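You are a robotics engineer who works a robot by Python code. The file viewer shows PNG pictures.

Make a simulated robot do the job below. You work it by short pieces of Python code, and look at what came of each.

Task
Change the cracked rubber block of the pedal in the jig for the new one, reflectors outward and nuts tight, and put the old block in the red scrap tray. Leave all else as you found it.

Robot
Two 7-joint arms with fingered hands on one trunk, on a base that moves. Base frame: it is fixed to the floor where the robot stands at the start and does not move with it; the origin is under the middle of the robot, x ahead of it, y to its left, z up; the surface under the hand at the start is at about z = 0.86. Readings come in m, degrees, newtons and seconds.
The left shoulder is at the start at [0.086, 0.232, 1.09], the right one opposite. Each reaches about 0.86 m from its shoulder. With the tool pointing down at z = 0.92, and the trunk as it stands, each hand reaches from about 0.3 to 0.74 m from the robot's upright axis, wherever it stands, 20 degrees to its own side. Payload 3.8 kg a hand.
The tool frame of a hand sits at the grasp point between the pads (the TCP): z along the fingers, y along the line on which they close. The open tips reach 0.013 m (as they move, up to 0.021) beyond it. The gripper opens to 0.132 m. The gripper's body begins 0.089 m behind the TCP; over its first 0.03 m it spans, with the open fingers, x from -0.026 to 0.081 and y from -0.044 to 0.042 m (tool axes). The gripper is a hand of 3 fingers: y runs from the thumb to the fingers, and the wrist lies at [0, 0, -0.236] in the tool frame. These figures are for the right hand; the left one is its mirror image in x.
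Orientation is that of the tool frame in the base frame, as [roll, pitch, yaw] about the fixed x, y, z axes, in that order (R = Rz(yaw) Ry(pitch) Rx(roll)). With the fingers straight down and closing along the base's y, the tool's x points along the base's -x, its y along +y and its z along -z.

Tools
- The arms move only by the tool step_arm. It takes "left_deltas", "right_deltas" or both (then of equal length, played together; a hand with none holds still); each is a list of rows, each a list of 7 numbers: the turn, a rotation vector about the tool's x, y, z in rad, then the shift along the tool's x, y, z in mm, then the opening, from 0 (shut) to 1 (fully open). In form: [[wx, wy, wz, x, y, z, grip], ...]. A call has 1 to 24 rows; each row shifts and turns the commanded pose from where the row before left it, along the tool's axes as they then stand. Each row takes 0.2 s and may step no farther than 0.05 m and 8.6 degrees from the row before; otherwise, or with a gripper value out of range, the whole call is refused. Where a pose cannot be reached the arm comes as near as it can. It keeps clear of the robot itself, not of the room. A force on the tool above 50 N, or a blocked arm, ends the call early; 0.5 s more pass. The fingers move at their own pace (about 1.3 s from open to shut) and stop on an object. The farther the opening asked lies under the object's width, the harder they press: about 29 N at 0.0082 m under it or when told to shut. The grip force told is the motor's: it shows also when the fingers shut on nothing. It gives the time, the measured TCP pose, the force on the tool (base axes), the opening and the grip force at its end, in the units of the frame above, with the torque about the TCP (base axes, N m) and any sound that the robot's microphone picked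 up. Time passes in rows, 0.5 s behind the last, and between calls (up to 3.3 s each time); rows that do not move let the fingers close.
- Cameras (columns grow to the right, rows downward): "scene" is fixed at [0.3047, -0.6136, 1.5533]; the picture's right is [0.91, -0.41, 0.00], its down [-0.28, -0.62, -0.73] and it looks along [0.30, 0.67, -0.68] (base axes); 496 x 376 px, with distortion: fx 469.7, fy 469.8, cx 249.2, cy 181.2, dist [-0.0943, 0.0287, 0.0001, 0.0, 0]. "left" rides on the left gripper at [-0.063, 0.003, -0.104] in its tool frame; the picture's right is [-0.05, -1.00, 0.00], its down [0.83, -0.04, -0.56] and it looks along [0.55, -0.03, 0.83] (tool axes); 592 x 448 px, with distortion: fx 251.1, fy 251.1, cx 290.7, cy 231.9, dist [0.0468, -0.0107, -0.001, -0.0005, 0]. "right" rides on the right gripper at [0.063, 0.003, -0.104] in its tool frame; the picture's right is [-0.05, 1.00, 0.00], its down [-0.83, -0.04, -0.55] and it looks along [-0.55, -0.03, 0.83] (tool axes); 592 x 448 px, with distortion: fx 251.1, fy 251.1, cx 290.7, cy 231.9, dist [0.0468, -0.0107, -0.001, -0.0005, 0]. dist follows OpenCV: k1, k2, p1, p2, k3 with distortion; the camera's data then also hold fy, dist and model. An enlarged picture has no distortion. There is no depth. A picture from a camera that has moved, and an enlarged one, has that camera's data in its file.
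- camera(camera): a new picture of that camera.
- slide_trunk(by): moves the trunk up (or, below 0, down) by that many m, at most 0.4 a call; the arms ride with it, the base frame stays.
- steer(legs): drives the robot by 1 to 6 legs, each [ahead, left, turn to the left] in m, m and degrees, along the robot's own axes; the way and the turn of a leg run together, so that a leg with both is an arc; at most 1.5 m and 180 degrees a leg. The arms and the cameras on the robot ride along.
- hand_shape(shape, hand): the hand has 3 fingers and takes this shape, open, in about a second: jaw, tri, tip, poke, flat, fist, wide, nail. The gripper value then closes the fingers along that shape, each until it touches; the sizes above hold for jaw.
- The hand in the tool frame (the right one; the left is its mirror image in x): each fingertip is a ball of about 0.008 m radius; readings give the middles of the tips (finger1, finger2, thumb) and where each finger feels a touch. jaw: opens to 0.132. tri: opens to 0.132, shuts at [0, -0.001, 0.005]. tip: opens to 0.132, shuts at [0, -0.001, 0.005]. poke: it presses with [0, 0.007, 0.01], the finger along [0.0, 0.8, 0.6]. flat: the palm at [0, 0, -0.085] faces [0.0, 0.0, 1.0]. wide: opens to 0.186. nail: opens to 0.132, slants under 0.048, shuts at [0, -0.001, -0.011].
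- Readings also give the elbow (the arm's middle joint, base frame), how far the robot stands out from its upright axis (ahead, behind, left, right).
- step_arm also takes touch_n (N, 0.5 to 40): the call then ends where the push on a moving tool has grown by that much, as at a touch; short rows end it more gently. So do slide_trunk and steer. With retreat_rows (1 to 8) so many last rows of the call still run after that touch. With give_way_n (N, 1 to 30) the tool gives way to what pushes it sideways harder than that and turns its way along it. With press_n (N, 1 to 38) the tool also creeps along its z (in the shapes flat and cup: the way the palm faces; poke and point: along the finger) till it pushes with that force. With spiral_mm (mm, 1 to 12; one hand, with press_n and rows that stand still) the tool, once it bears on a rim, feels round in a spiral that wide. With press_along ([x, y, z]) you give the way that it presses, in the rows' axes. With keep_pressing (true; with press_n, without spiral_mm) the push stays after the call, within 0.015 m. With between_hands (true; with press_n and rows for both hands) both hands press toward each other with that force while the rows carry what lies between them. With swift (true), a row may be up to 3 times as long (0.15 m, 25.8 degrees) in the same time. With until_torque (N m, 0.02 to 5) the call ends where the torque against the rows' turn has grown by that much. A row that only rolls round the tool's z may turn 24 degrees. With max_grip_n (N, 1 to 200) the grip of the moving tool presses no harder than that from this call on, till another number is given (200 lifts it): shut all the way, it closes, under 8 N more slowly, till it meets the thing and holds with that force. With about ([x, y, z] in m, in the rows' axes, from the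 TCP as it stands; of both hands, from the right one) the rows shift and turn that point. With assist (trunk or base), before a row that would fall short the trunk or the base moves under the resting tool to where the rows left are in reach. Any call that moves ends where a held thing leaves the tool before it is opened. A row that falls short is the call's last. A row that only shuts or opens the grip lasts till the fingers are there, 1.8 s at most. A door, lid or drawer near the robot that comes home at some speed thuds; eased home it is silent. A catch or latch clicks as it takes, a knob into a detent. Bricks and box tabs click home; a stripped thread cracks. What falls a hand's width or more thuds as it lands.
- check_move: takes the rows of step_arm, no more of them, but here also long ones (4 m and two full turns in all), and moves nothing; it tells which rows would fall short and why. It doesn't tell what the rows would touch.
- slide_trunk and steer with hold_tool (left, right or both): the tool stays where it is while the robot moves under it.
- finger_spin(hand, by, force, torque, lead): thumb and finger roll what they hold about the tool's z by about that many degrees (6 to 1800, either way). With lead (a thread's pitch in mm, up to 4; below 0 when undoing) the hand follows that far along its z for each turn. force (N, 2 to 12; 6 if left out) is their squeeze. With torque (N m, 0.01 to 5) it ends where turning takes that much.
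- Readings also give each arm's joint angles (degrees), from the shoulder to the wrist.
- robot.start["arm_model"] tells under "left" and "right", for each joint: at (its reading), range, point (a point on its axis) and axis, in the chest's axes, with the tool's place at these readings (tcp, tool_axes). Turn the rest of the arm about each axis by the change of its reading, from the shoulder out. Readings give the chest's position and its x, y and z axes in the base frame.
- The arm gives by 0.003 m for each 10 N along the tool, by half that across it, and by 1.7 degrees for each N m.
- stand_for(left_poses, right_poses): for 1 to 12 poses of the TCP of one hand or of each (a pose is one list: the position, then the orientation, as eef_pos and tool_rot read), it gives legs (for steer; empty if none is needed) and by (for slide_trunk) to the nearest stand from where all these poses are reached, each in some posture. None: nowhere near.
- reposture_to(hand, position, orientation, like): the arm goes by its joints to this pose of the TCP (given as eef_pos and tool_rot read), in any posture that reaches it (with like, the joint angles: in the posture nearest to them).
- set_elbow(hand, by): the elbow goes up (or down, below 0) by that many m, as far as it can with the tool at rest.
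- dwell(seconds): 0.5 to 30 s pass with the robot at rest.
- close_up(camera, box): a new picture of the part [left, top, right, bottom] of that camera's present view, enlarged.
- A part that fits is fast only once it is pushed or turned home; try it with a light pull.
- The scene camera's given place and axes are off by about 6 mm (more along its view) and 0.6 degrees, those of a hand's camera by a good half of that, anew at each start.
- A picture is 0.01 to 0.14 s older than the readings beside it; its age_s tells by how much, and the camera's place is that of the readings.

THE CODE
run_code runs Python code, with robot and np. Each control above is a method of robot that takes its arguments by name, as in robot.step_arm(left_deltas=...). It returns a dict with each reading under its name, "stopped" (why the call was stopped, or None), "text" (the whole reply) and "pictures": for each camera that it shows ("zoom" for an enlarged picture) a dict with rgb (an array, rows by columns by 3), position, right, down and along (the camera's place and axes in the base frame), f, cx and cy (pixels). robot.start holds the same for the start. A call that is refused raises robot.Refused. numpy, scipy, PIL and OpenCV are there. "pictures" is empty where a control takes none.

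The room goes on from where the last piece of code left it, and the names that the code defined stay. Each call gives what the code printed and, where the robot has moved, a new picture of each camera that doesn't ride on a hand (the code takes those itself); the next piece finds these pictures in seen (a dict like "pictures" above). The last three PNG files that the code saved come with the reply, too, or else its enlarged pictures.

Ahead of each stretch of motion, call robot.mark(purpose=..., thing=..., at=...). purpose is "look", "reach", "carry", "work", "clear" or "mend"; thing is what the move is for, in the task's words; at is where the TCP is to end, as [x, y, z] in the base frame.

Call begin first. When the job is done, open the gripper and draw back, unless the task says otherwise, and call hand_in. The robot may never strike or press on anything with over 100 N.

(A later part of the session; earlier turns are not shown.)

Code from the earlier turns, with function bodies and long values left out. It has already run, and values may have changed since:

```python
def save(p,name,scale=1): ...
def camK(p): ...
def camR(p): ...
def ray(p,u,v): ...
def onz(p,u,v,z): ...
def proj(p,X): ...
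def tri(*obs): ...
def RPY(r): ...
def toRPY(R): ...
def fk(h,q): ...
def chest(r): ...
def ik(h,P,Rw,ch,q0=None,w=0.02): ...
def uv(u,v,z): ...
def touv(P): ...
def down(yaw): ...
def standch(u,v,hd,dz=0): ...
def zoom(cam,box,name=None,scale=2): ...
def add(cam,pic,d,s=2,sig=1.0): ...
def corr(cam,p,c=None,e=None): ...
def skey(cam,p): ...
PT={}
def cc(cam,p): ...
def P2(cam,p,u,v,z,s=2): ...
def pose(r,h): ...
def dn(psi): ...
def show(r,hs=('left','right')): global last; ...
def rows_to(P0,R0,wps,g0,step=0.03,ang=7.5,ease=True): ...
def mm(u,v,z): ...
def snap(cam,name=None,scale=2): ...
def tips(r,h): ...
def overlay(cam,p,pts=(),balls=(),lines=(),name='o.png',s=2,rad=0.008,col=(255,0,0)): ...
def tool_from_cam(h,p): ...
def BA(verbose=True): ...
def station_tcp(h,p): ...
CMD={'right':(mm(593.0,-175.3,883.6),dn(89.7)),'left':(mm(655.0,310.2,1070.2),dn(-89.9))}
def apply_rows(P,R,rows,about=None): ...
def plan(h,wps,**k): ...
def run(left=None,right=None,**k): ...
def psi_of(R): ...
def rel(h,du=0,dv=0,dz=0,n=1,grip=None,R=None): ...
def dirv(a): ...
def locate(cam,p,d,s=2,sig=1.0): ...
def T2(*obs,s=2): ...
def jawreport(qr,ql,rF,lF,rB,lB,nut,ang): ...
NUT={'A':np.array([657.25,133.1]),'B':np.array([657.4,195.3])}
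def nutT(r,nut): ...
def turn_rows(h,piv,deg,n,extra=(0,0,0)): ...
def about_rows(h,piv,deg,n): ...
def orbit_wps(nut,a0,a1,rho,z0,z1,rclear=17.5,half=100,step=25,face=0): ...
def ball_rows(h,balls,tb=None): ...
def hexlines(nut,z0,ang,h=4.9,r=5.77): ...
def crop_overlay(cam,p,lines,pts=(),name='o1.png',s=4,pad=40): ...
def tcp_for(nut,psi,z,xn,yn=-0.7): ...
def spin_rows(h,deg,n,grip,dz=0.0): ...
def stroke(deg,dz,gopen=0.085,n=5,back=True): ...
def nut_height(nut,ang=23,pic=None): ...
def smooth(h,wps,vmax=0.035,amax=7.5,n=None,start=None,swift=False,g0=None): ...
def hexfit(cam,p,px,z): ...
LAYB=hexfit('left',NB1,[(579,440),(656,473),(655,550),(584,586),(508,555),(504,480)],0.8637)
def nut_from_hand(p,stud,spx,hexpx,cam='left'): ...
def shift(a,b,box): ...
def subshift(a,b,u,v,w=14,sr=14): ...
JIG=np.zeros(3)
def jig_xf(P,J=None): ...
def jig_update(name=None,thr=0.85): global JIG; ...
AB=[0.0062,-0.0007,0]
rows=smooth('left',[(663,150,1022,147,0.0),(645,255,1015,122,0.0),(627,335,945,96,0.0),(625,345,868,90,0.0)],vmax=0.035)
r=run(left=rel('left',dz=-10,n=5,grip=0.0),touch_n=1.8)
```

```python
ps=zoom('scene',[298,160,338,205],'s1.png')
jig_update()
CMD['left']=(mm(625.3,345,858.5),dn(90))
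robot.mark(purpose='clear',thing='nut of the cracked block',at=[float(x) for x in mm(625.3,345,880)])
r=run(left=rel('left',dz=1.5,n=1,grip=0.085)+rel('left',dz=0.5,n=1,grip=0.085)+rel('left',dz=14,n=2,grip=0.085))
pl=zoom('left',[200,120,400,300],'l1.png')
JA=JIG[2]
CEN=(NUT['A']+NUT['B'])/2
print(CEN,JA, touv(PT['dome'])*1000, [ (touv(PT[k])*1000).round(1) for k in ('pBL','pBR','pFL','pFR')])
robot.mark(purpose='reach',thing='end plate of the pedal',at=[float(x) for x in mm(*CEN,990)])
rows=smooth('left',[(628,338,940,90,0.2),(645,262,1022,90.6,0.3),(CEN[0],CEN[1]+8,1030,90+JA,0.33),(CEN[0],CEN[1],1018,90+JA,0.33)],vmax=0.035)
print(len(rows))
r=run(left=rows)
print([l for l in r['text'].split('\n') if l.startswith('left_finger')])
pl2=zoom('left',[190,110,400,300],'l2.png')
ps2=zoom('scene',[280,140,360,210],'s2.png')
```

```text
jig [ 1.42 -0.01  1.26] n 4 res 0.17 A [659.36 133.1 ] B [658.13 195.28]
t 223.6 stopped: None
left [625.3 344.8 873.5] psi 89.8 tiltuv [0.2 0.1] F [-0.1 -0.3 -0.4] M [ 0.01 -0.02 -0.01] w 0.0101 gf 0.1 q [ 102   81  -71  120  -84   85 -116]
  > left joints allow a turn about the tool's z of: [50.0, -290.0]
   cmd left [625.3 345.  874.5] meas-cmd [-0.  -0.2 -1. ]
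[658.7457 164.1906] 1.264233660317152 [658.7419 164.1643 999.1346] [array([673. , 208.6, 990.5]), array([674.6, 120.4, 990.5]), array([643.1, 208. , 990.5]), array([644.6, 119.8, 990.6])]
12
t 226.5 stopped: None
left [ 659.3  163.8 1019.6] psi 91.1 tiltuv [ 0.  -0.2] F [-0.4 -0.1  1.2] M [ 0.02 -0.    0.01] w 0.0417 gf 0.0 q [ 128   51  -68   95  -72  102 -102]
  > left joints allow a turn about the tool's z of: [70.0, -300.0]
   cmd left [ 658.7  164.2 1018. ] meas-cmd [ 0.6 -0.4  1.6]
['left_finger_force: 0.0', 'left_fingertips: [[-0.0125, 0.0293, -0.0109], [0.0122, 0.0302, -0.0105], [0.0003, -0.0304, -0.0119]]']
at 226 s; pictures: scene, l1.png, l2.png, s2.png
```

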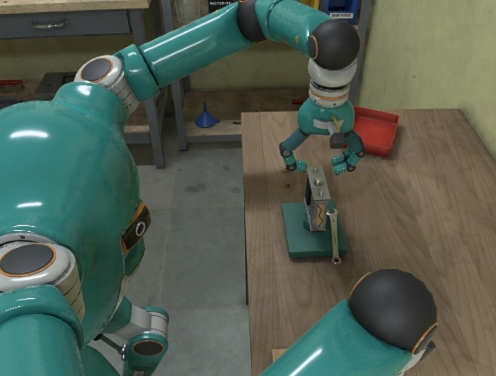

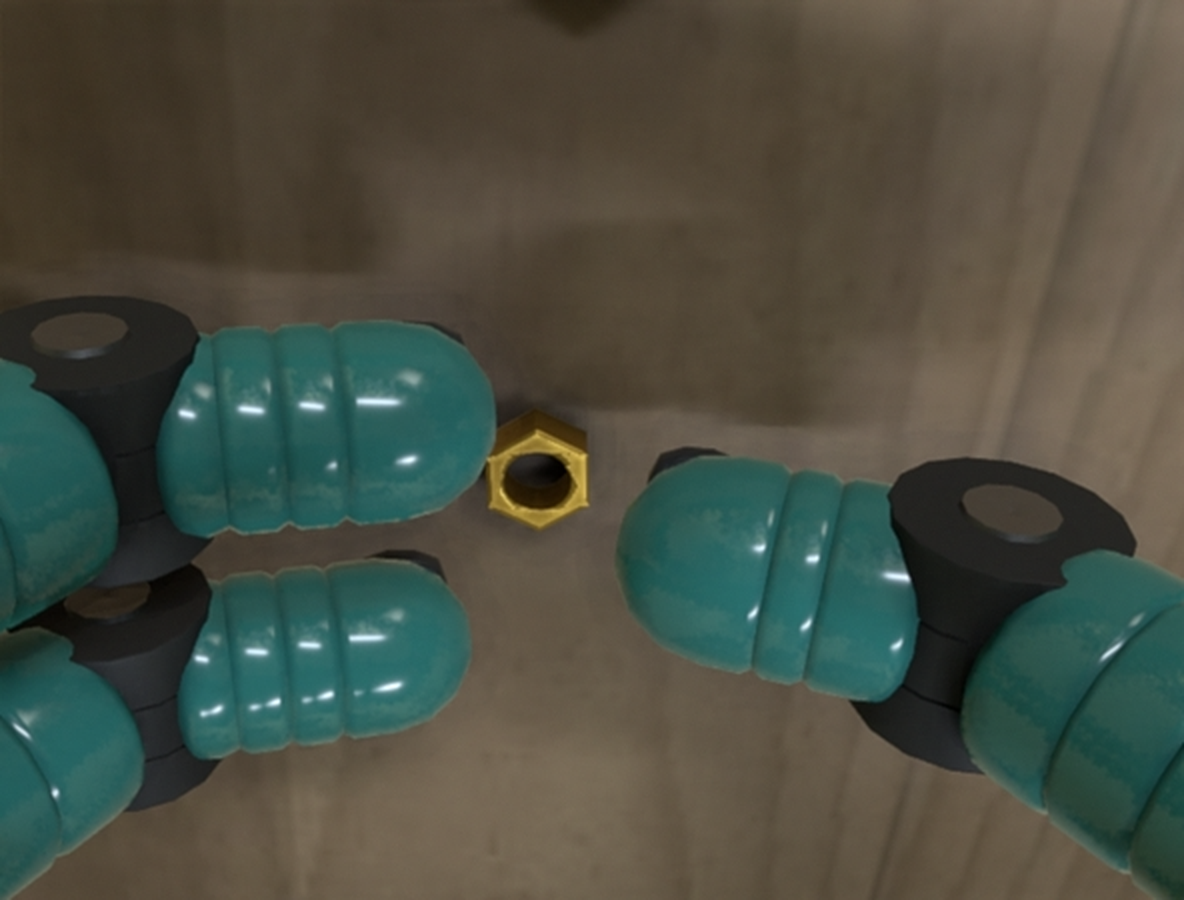

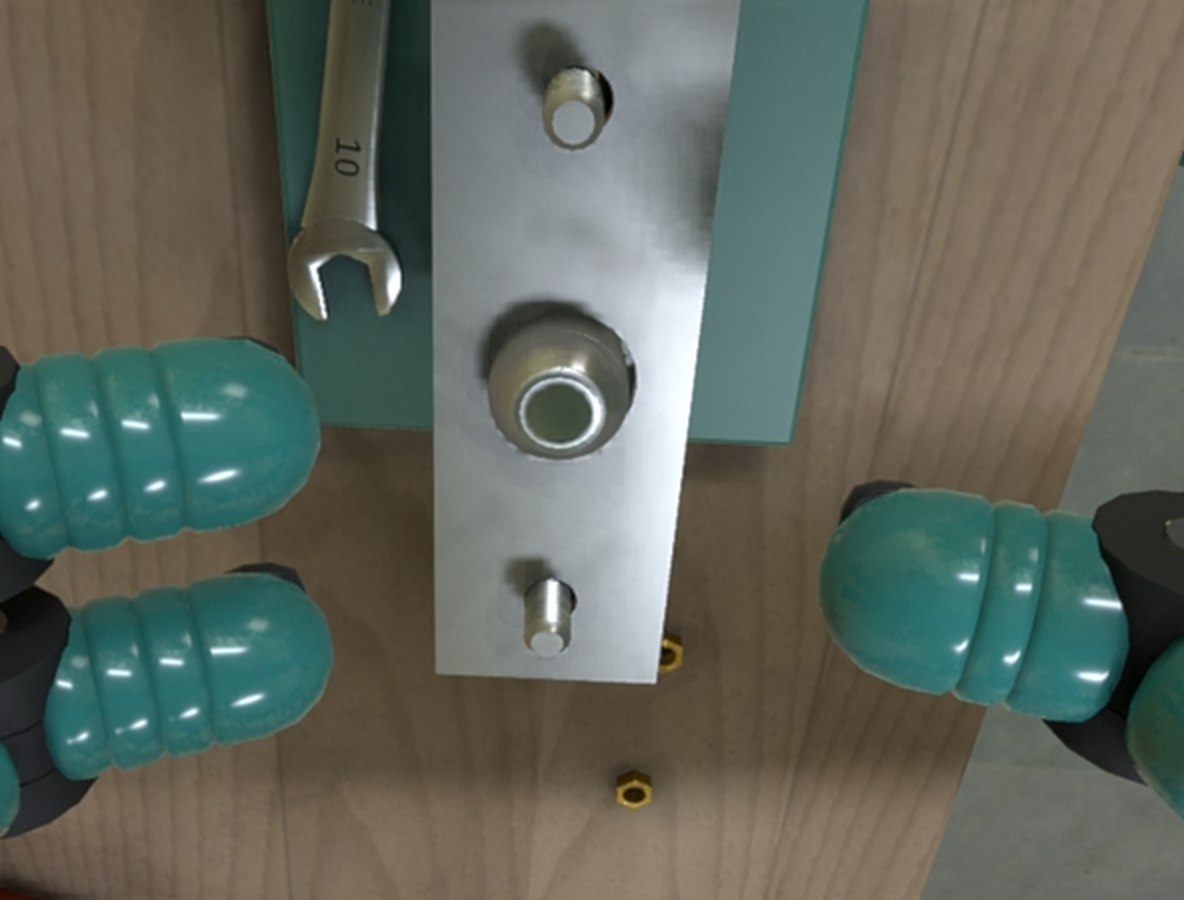

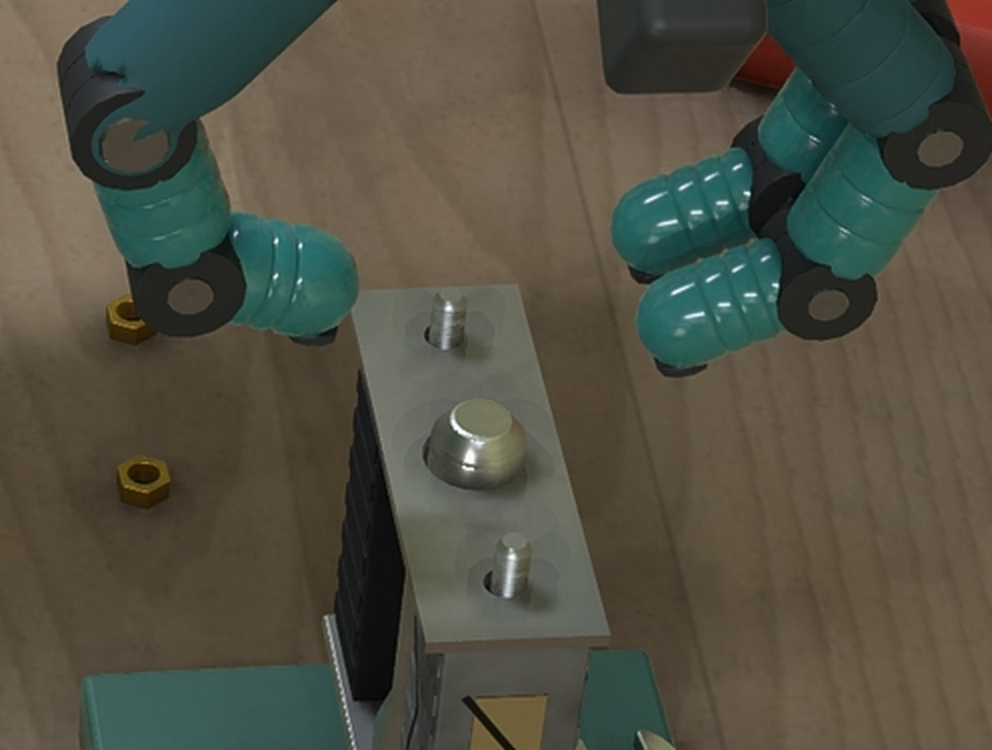

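```python
LAYA=hexfit('left',pl,[(539,430),(586,455),(589,503),(538,529),(488,502),(489,455)],0.8636)
print('LAYB',LAYB)
q=locate('left',pl2,{'sA':(572,122),'sB':(547,643),'dome':(558,414)})
P,R=station_tcp('left',pl2);print('true tcp',(touv(P)*1000).round(2),psi_of(R))
for n,px in {'BL':(436,673),'FL':(657,683),'backedge':(432,10),'frontedge':(738,10)}.items(): print(n,P2('left',pl2,*px,0.9906).round(2))
qs=cc('scene',ps2)
for n,px in {'FRtop':(424,642),'BRtop':(610,635),'BL':(518,284)}.items(): print(n,P2('scene',ps2,*px,0.9906).round(2))
# thickness
for dz in (2,2.5,3): print(dz,((proj(qs,[mm(*P2('scene',ps2,424,642,0.9906)[:2],990.6-dz)])+.5)*2-.5).round(1))
```

```text
hex centre [625.58 352.87] angle 32.5 r [5.67 5.57 5.89 5.94 5.79 5.67]
LAYB (array([622.5   , 301.5958]), np.float64(35.0006552108764))
  locate left 0.69 [-1.48 -0.26 -0.32]
true tcp [ 657.    163.01 1018.6 ] 91.22552306920346
BL [672.6  208.64 990.6 ]
FL [642.37 208.29 990.6 ]
backedge [673.64 125.84 990.6 ]
frontedge [643.85 123.72 990.6 ]
FRtop [643.84 120.49 990.6 ]
BRtop [674.1 120.7 990.6]
BL [672.77 208.72 990.6 ]
2 [[423.  650.8]]
2.5 [[422.7 653. ]]
3 [[422.4 655.2]]
at 226 s; pictures: none, as the robot has not moved
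```

```python
r=run(left=smooth('left',[(659.6,164.8,1000,90+JA,0.30),(659.6,164.8,985.6,90+JA,0.28)],vmax=0.012))
print([l for l in r['text'].split('\n') if l.startswith('left_finger')])
pl2=zoom('left',[190,110,400,300],'l2.png')
ps2=zoom('scene',[290,160,345,205],'s2.png')
```

```text
t 227.9 stopped: None
left [658.7 165.  986. ] psi 91.1 tiltuv [ 0.  -0.2] F [-1.  -0.6 -0.2] M [-0.02  0.   -0.02] w 0.0377 gf 0.0 q [ 124   51  -69   98  -75   99 -102]
  > left joints allow a turn about the tool's z of: [70.0, -300.0]
   cmd left [659.6 164.8 985.6] meas-cmd [-0.9  0.2  0.4]
['left_finger_force: 0.0', 'left_fingertips: [[-0.0124, 0.0266, -0.0108], [0.012, 0.0266, -0.0117], [0.0, -0.0278, -0.0111]]']
at 228 s; pictures: scene, l2.png, s2.png
```

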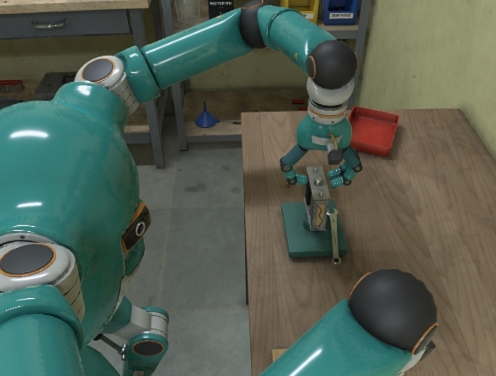

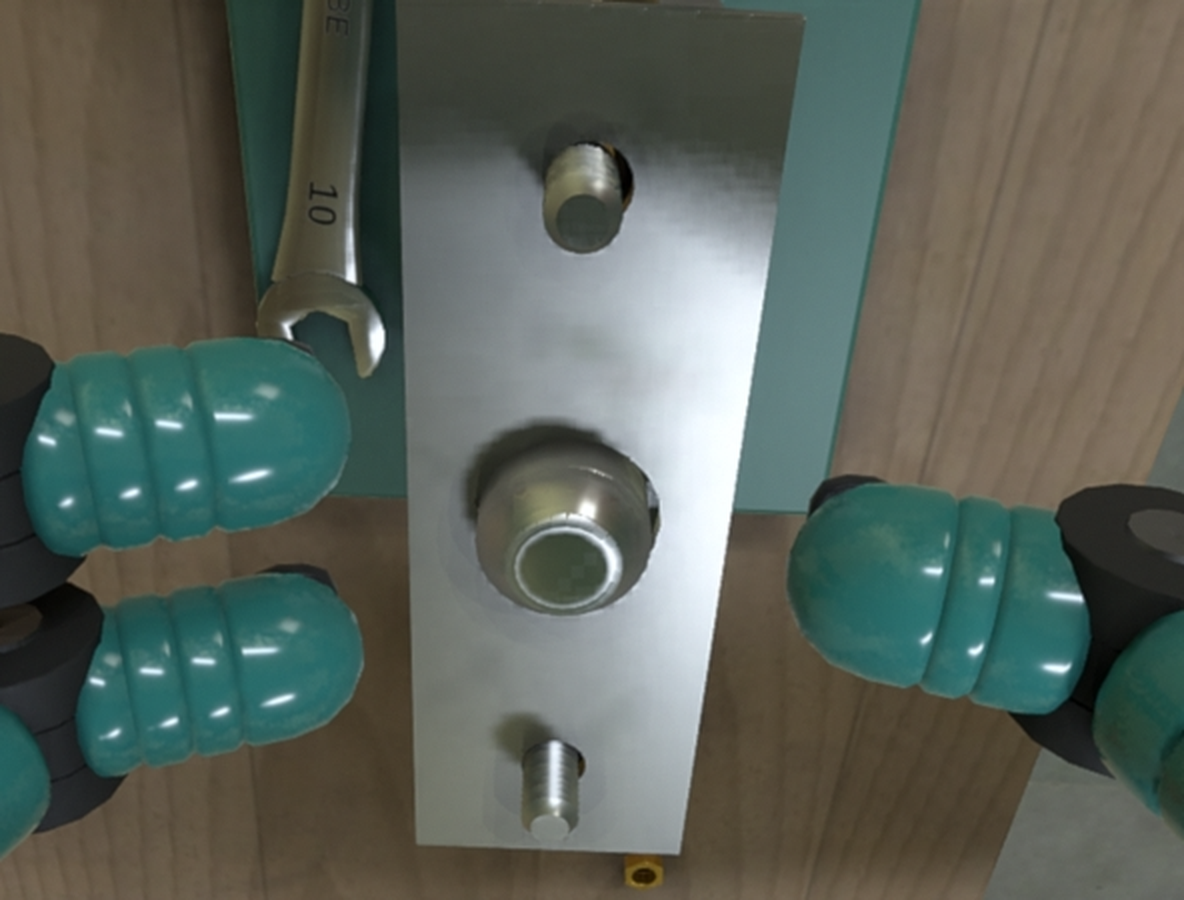

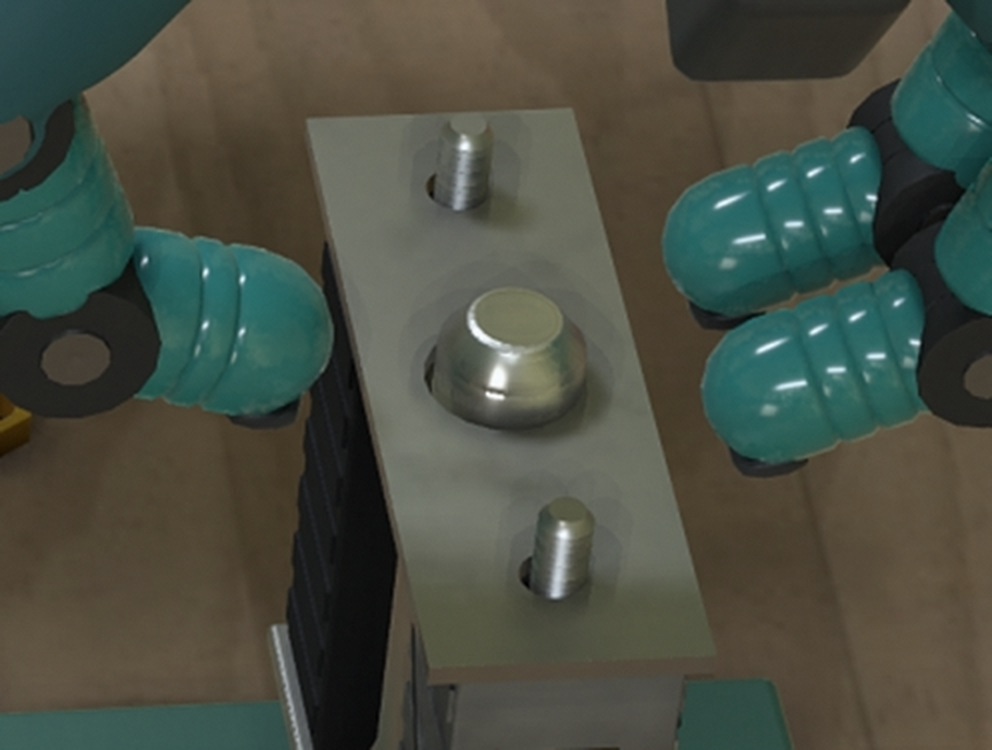

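```python
q=locate('left',pl2,{'sA':(582,222),'sB':(549,829),'dome':(562,568)})
P,R=station_tcp('left',pl2);print('true tcp',(touv(P)*1000).round(2),psi_of(R))
qs=cc('scene',ps2)
print(T2((qs,297,418),(q,820,484)),T2((qs,737,464),(q,300,345)),T2((qs,694,316),(q,322,572)))
for z in (988,989.35,991):
    print(z,((proj(qs,[mm(658.3-22,164.5-5,z),mm(658.3+21,164.5-12-5,z),mm(658.3+21,164.5+12-5,z)])+.5)*2-.5).round(0).tolist())
```

```text
locate left 0.65 [-1.24  0.03 -0.27]
true tcp [657.57 163.67 986.83] 91.18263681544124
(array([635.3351, 158.8805, 990.5993]), [0.05, 0.05]) (array([681.3193, 147.647 , 992.3683]), [0.66, 0.66]) (array([680.3183, 169.9262, 993.4996]), [0.66, 0.66])
988 [[304.0, 432.0], [720.0, 495.0], [683.0, 345.0]]
989.35 [[305.0, 423.0], [722.0, 486.0], [684.0, 336.0]]
991 [[306.0, 411.0], [723.0, 475.0], [686.0, 324.0]]
at 228 s; pictures: none, as the robot has not moved
```

```python
r=run(left=rel('left',du=0.5,dv=0.4,dz=-1.7,n=1,grip=0.25)+rel('left',n=1,grip=0.25)+[[0]*6+[0.0]],max_grip_n=8)
print([l for l in r['text'].split('\n') if l.startswith('left_finger')])
pl2=zoom('left',[190,110,400,300],'l2.png')
ps2=zoom('scene',[290,160,345,205],'s2.png')
```

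```text
t 229.6 stopped: None
left [659.7 165.5 985. ] psi 91.1 tiltuv [ 0.1 -0.2] F [ 1.1 -0.1  2.5] M [-0.01 -0.04  0.  ] w 0.0241 gf 4.4 q [ 124   51  -69   98  -75   99 -102]
  > left_mean force: [0.39, -0.27, 1.13]
  > left_touch: [[-0.0115, 0.0137, -0.0039], [0.0127, 0.0145, -0.0053], [0.0012, -0.0165, -0.004]]
  > right_mean force: [-0.04, -0.05, 0.09]
  > left joints allow a turn about the tool's z of: [70.0, -300.0]
   cmd left [660.1 165.2 983.9] meas-cmd [-0.4  0.3  1.1]
['left_finger_force: 4.4', 'left_fingertips: [[-0.0122, 0.0186, -0.0107], [0.012, 0.019, -0.0104], [0.0003, -0.022, -0.0114]]']
at 230 s; pictures: scene, l2.png, s2.png
```

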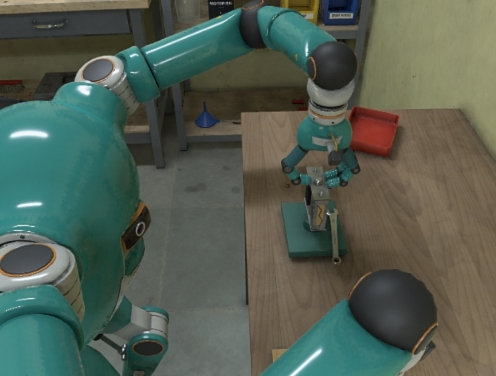

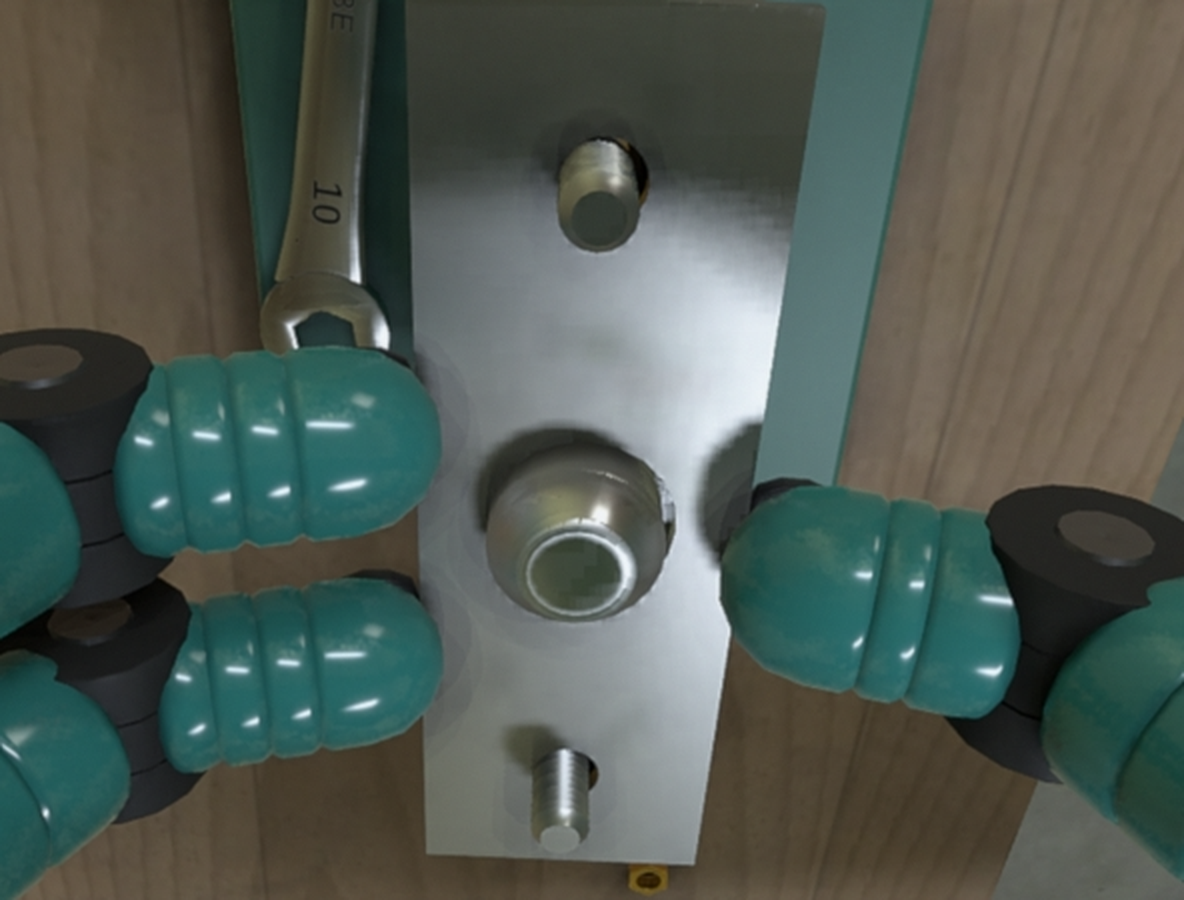

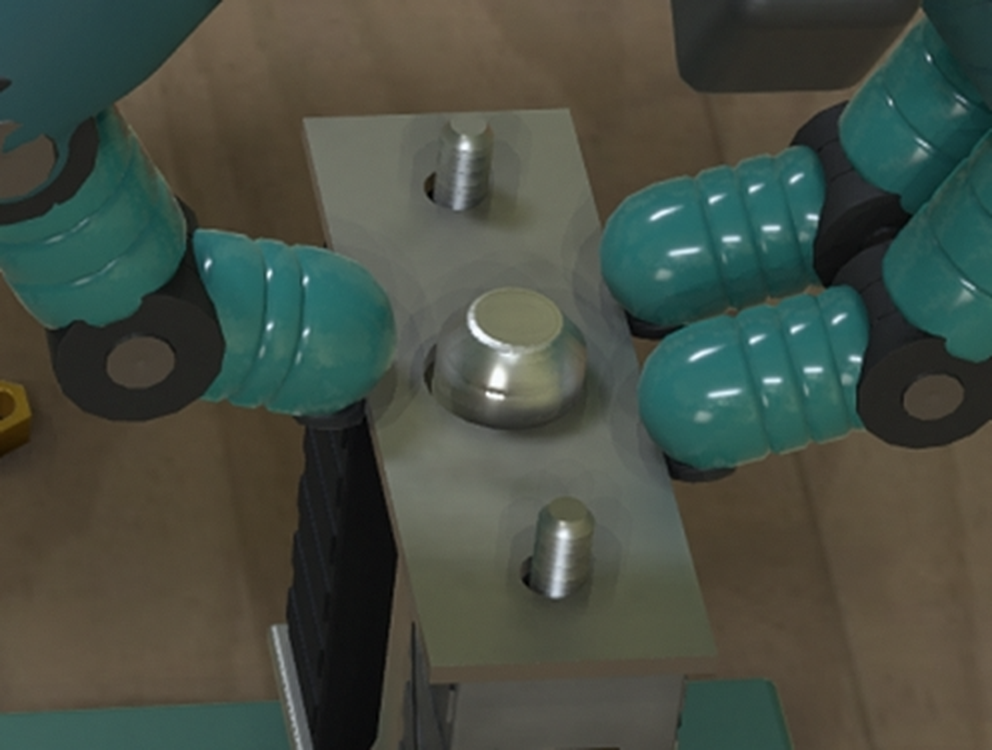

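```python
PLATE_GRASP=(CMD['left'],pl2,ps2)
PLATE_AT=(700,310)
robot.mark(purpose='carry',thing='end plate of the pedal',at=[float(x) for x in mm(700,310,857)])
r=run(left=rel('left',dz=4,n=2,grip=0.0)+rel('left',dz=16,n=4,grip=0.0),touch_n=5)
print([l for l in r['text'].split('\n') if l.startswith('left_finger')])
pl2=zoom('left',[190,110,400,300],'l2.png')
ps2=zoom('scene',[290,155,345,205],'s2.png')
```

```text
t 231.3 stopped: None
left [ 659.9  163.1 1004.9] psi 91.1 tiltuv [ 0.  -0.2] F [-0.8  0.  -1.1] M [-0.01 -0.    0.01] w 0.0215 gf 8.4 q [ 126   50  -68   96  -74  101 -102]
  > left_touch: [[-0.0117, 0.014, -0.003], [0.0109, 0.0135, -0.0027], [0.0006, -0.0158, -0.0028]]
  > left joints allow a turn about the tool's z of: [70.0, -300.0]
   cmd left [ 660.1  165.2 1003.9] meas-cmd [-0.2 -2.1  1. ]
['left_finger_force: 8.4', 'left_fingertips: [[-0.0117, 0.0192, -0.0101], [0.0128, 0.0194, -0.01], [0.0001, -0.0217, -0.011]]']
at 231 s; pictures: scene, l2.png, s2.png
```

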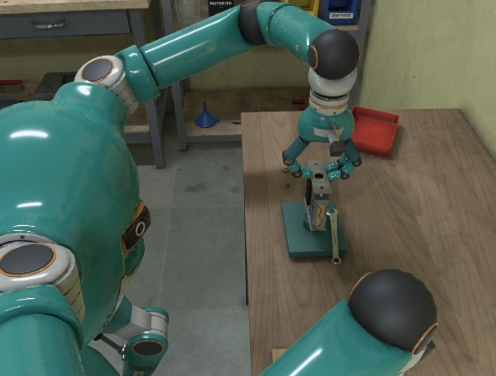

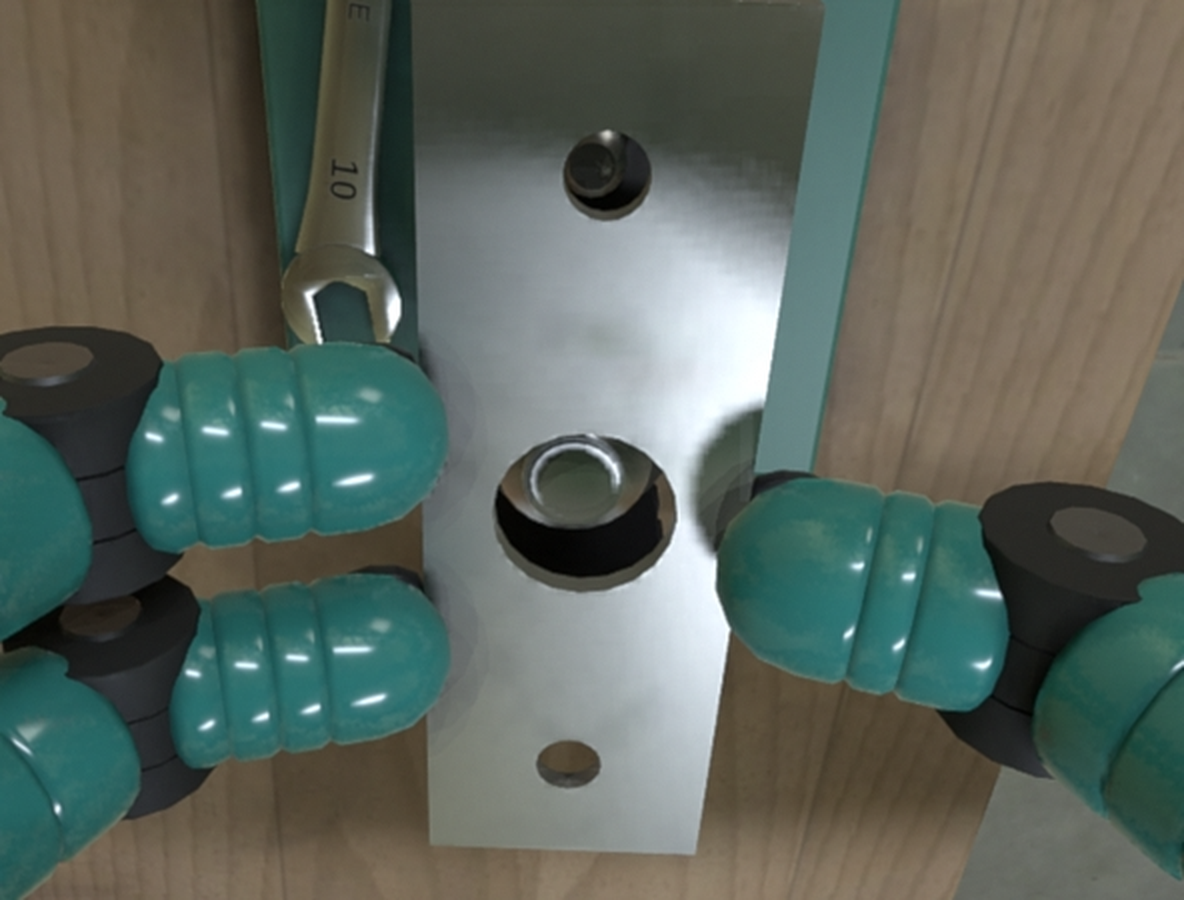

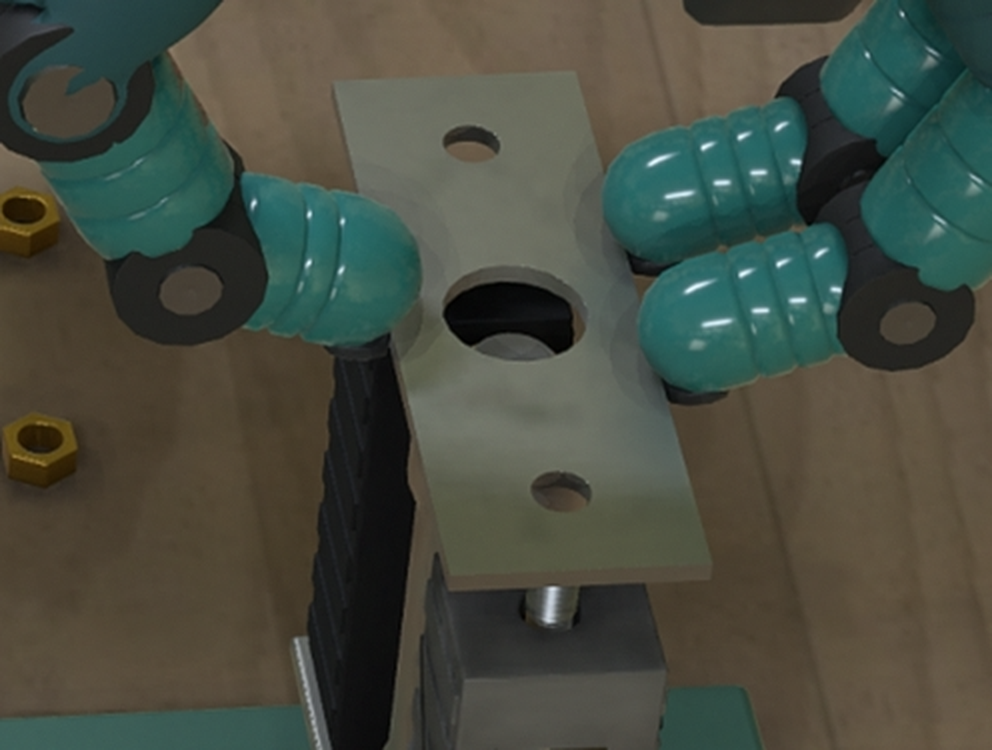

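```python
PLATE_AT=(705,325)
robot.mark(purpose='carry',thing='end plate of the pedal',at=[float(x) for x in mm(705,325,858)])
ps_=90+JA
rows=smooth('left',[(665,190,1012,ps_,0.0),(688,280,1003,ps_,0.0),(703,322,930,ps_,0.0),(705,325,868,ps_,0.0)],vmax=0.032)
print(len(rows))
r=run(left=rows)
print([l for l in r['text'].split('\n') if l.startswith('left_finger')])
pl=zoom('left',[190,110,400,300],'l1.png')
r=run(left=rel('left',dz=-11,n=6,grip=0.0),touch_n=2.0)
pl2=zoom('left',[190,110,400,300],'l2.png')
ps2=zoom('scene',[295,160,345,245],'s2.png')
```

```text
12
t 234.1 stopped: None
left [706.3 322.4 867.6] psi 91.1 tiltuv [ 0.  -0.2] F [-0.6  0.1 -1.1] M [ 0.    0.02 -0.01] w 0.0216 gf 7.6 q [ 106   70  -72  102  -85   89 -122]
  > left_touch: [[-0.0117, 0.0147, -0.0024], [0.0116, 0.014, -0.0027], [0.0016, -0.016, -0.0033]]
  > left joints allow a turn about the tool's z of: [50.0, -290.0]
   cmd left [705. 325. 868.] meas-cmd [ 1.3 -2.6 -0.4]
['left_finger_force: 7.6', 'left_fingertips: [[-0.0117, 0.0192, -0.0101], [0.0128, 0.0194, -0.01], [0.0001, -0.0217, -0.011]]']
t 236.1 stopped: stopped in row 6 (left hand): the force on the tool changed by as much as was asked; the commanded pose now lies on the row's line, as far along as the tool got
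left [705.9 323.4 857.4] psi 91.1 tiltuv [ 0.  -0.2] F [-0.2  0.7  0.2] M [-0.02 -0.01  0.03] w 0.0217 gf 7.4 q [ 105   70  -72  102  -86   88 -122]
  > left_touch: [[-0.012, 0.0136, -0.0029], [0.0115, 0.0141, -0.0032], [0.0, -0.0154, -0.0024]]
  > left joints allow a turn about the tool's z of: [50.0, -290.0]
  > stopped in row 6 (left hand): the force on the tool changed by as much as was asked; the commanded pose now lies on the row's line, as far along as the tool got
at 236 s; pictures: scene, l1.png, l2.png, s2.png
```

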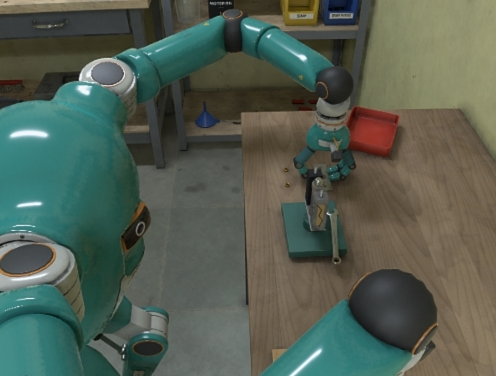

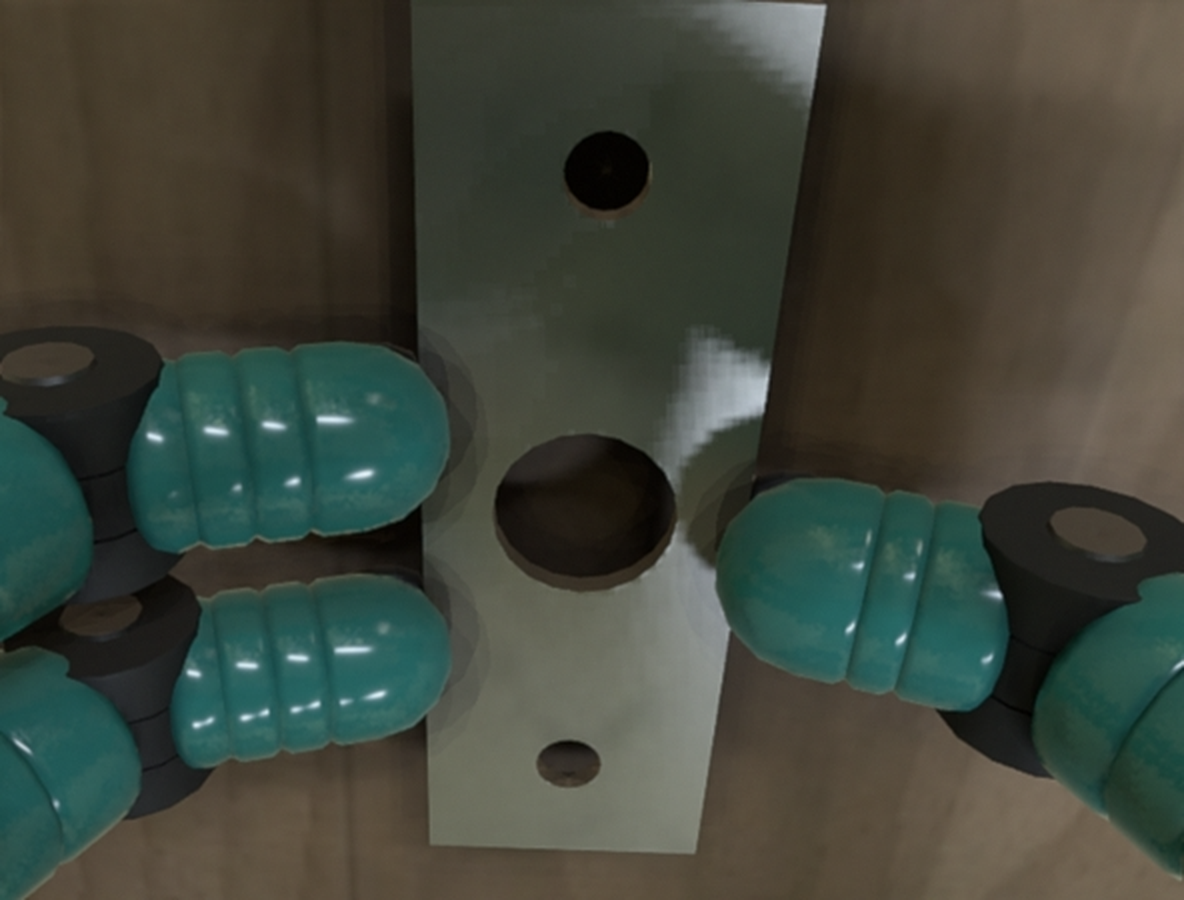

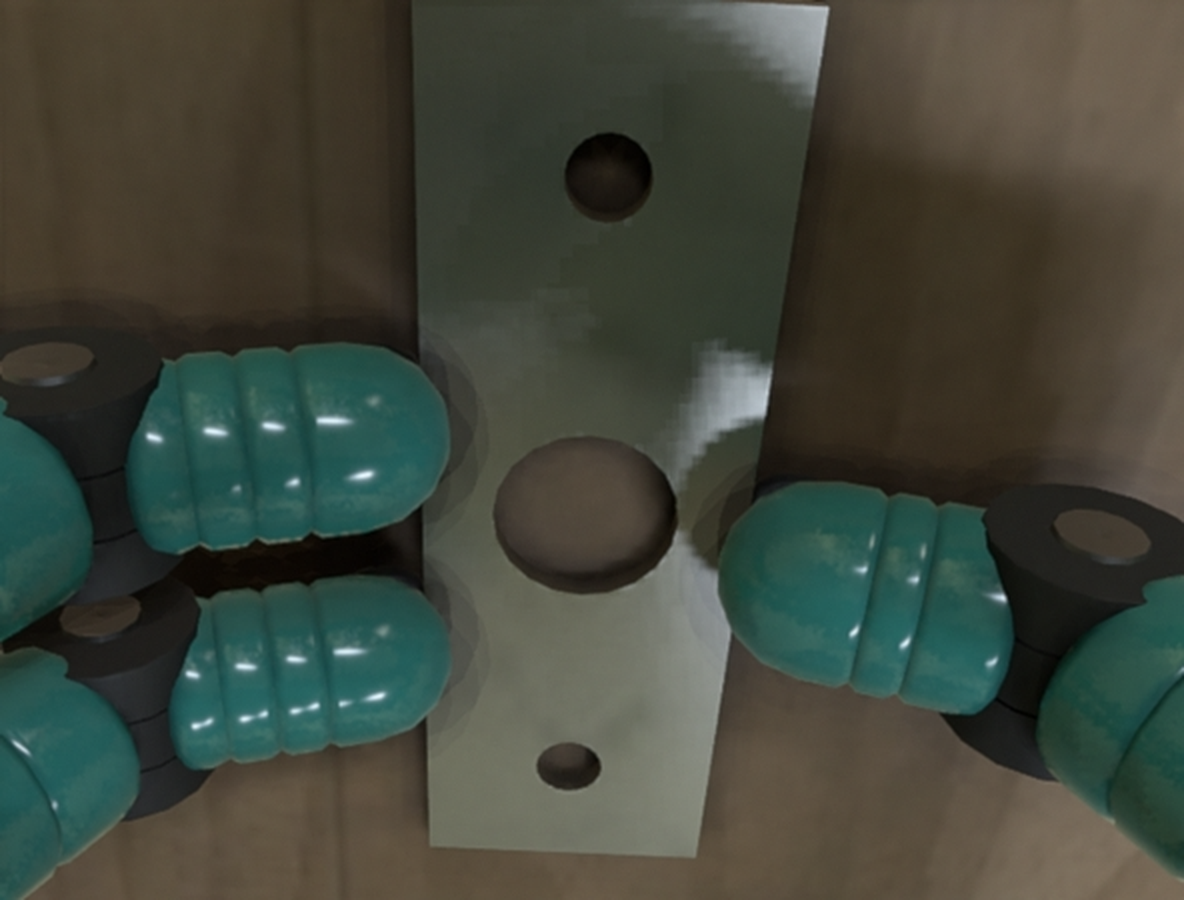

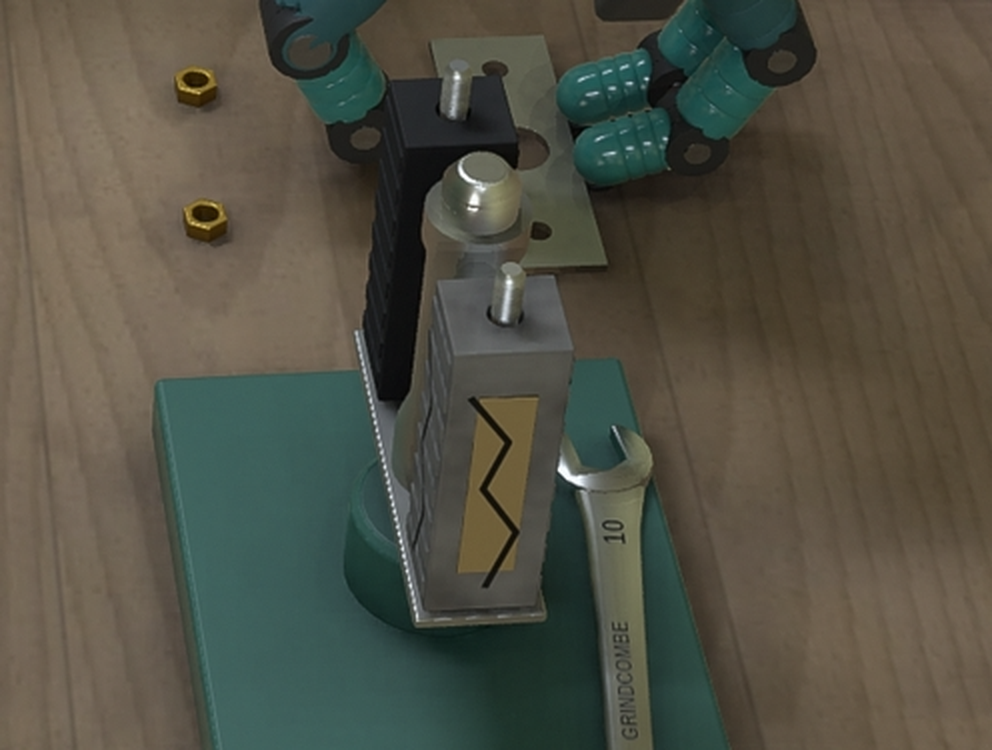

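```python
c=np.array([P2('scene',ps2,*px,0.988) for px in [(438,279),(554,277),(573,349),(455,352)]]);print(c.round(2),c.mean(0).round(2))
cB=np.array([P2('scene',ps2,*px,0.988) for px in [(388,80),(501,77),(517,143),(403,146)]]);print(cB.round(2),cB.mean(0).round(2))
jig_update()
CMD['left']=(mm(705.2,324.2,858.3),dn(90+JA))
robot.mark(purpose='clear',thing='end plate of the pedal',at=[float(x) for x in mm(705.2,324.2,875)])
r=run(left=rel('left',dz=1.0,n=1,grip=0.28)+rel('left',dz=1.0,n=1,grip=0.28)+rel('left',dz=14,n=2,grip=0.28))
plate_lay=zoom('left',[190,90,400,300],'l1.png')
A=NUT['A']
robot.mark(purpose='reach',thing='cracked rubber block',at=[float(x) for x in mm(*A,959)])
rows=smooth('left',[(702,318,940,ps_,0.3),(686,255,1016,ps_,0.3),(662,150,1022,ps_,0.3),(A[0]+0.8,A[1],1003,ps_,0.3),(A[0]+0.8,A[1],959,ps_,0.3)],vmax=0.032)
print(len(rows))
r=run(left=rows)
pl2=zoom('left',[190,110,400,300],'l2.png')
ps2=zoom('scene',[290,170,350,240],'s2.png')
```

```text
[[647.63 143.98 988.  ]
 [670.95 143.47 988.  ]
 [671.35 122.75 988.  ]
 [648.03 122.99 988.  ]] [659.49 133.3  988.  ]
[[645.67 205.54 988.  ]
 [669.69 205.37 988.  ]
 [669.81 184.21 988.  ]
 [646.02 184.4  988.  ]] [657.8  194.88 988.  ]
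jig [ 1.4  -0.03  1.29] n 4 res 0.12 A [659.35 133.08] B [658.1  195.27]
t 237.2 stopped: None
left [705.6 325.8 874.7] psi 91.1 tiltuv [ 0.  -0.2] F [ 0.9  0.1 -0.3] M [-0.03 -0.05 -0.03] w 0.0337 gf 0.0 q [ 106   70  -71  102  -84   90 -122]
  > left joints allow a turn about the tool's z of: [50.0, -290.0]
   cmd left [705.2 324.2 874.3] meas-cmd [0.4 1.6 0.4]
15
t 240.6 stopped: None
left [659.2 134.2 960.9] psi 91.1 tiltuv [ 0.  -0.2] F [-0.   0.1  0.5] M [ 0.   -0.01  0.  ] w 0.0376 gf 0.0 q [ 125   47  -74   96  -75   95 -100]
  > left joints allow a turn about the tool's z of: [70.0, -300.0]
   cmd left [660.1 133.1 959. ] meas-cmd [-1.   1.1  1.9]
at 241 s; pictures: scene, l1.png, l2.png, s2.png
```

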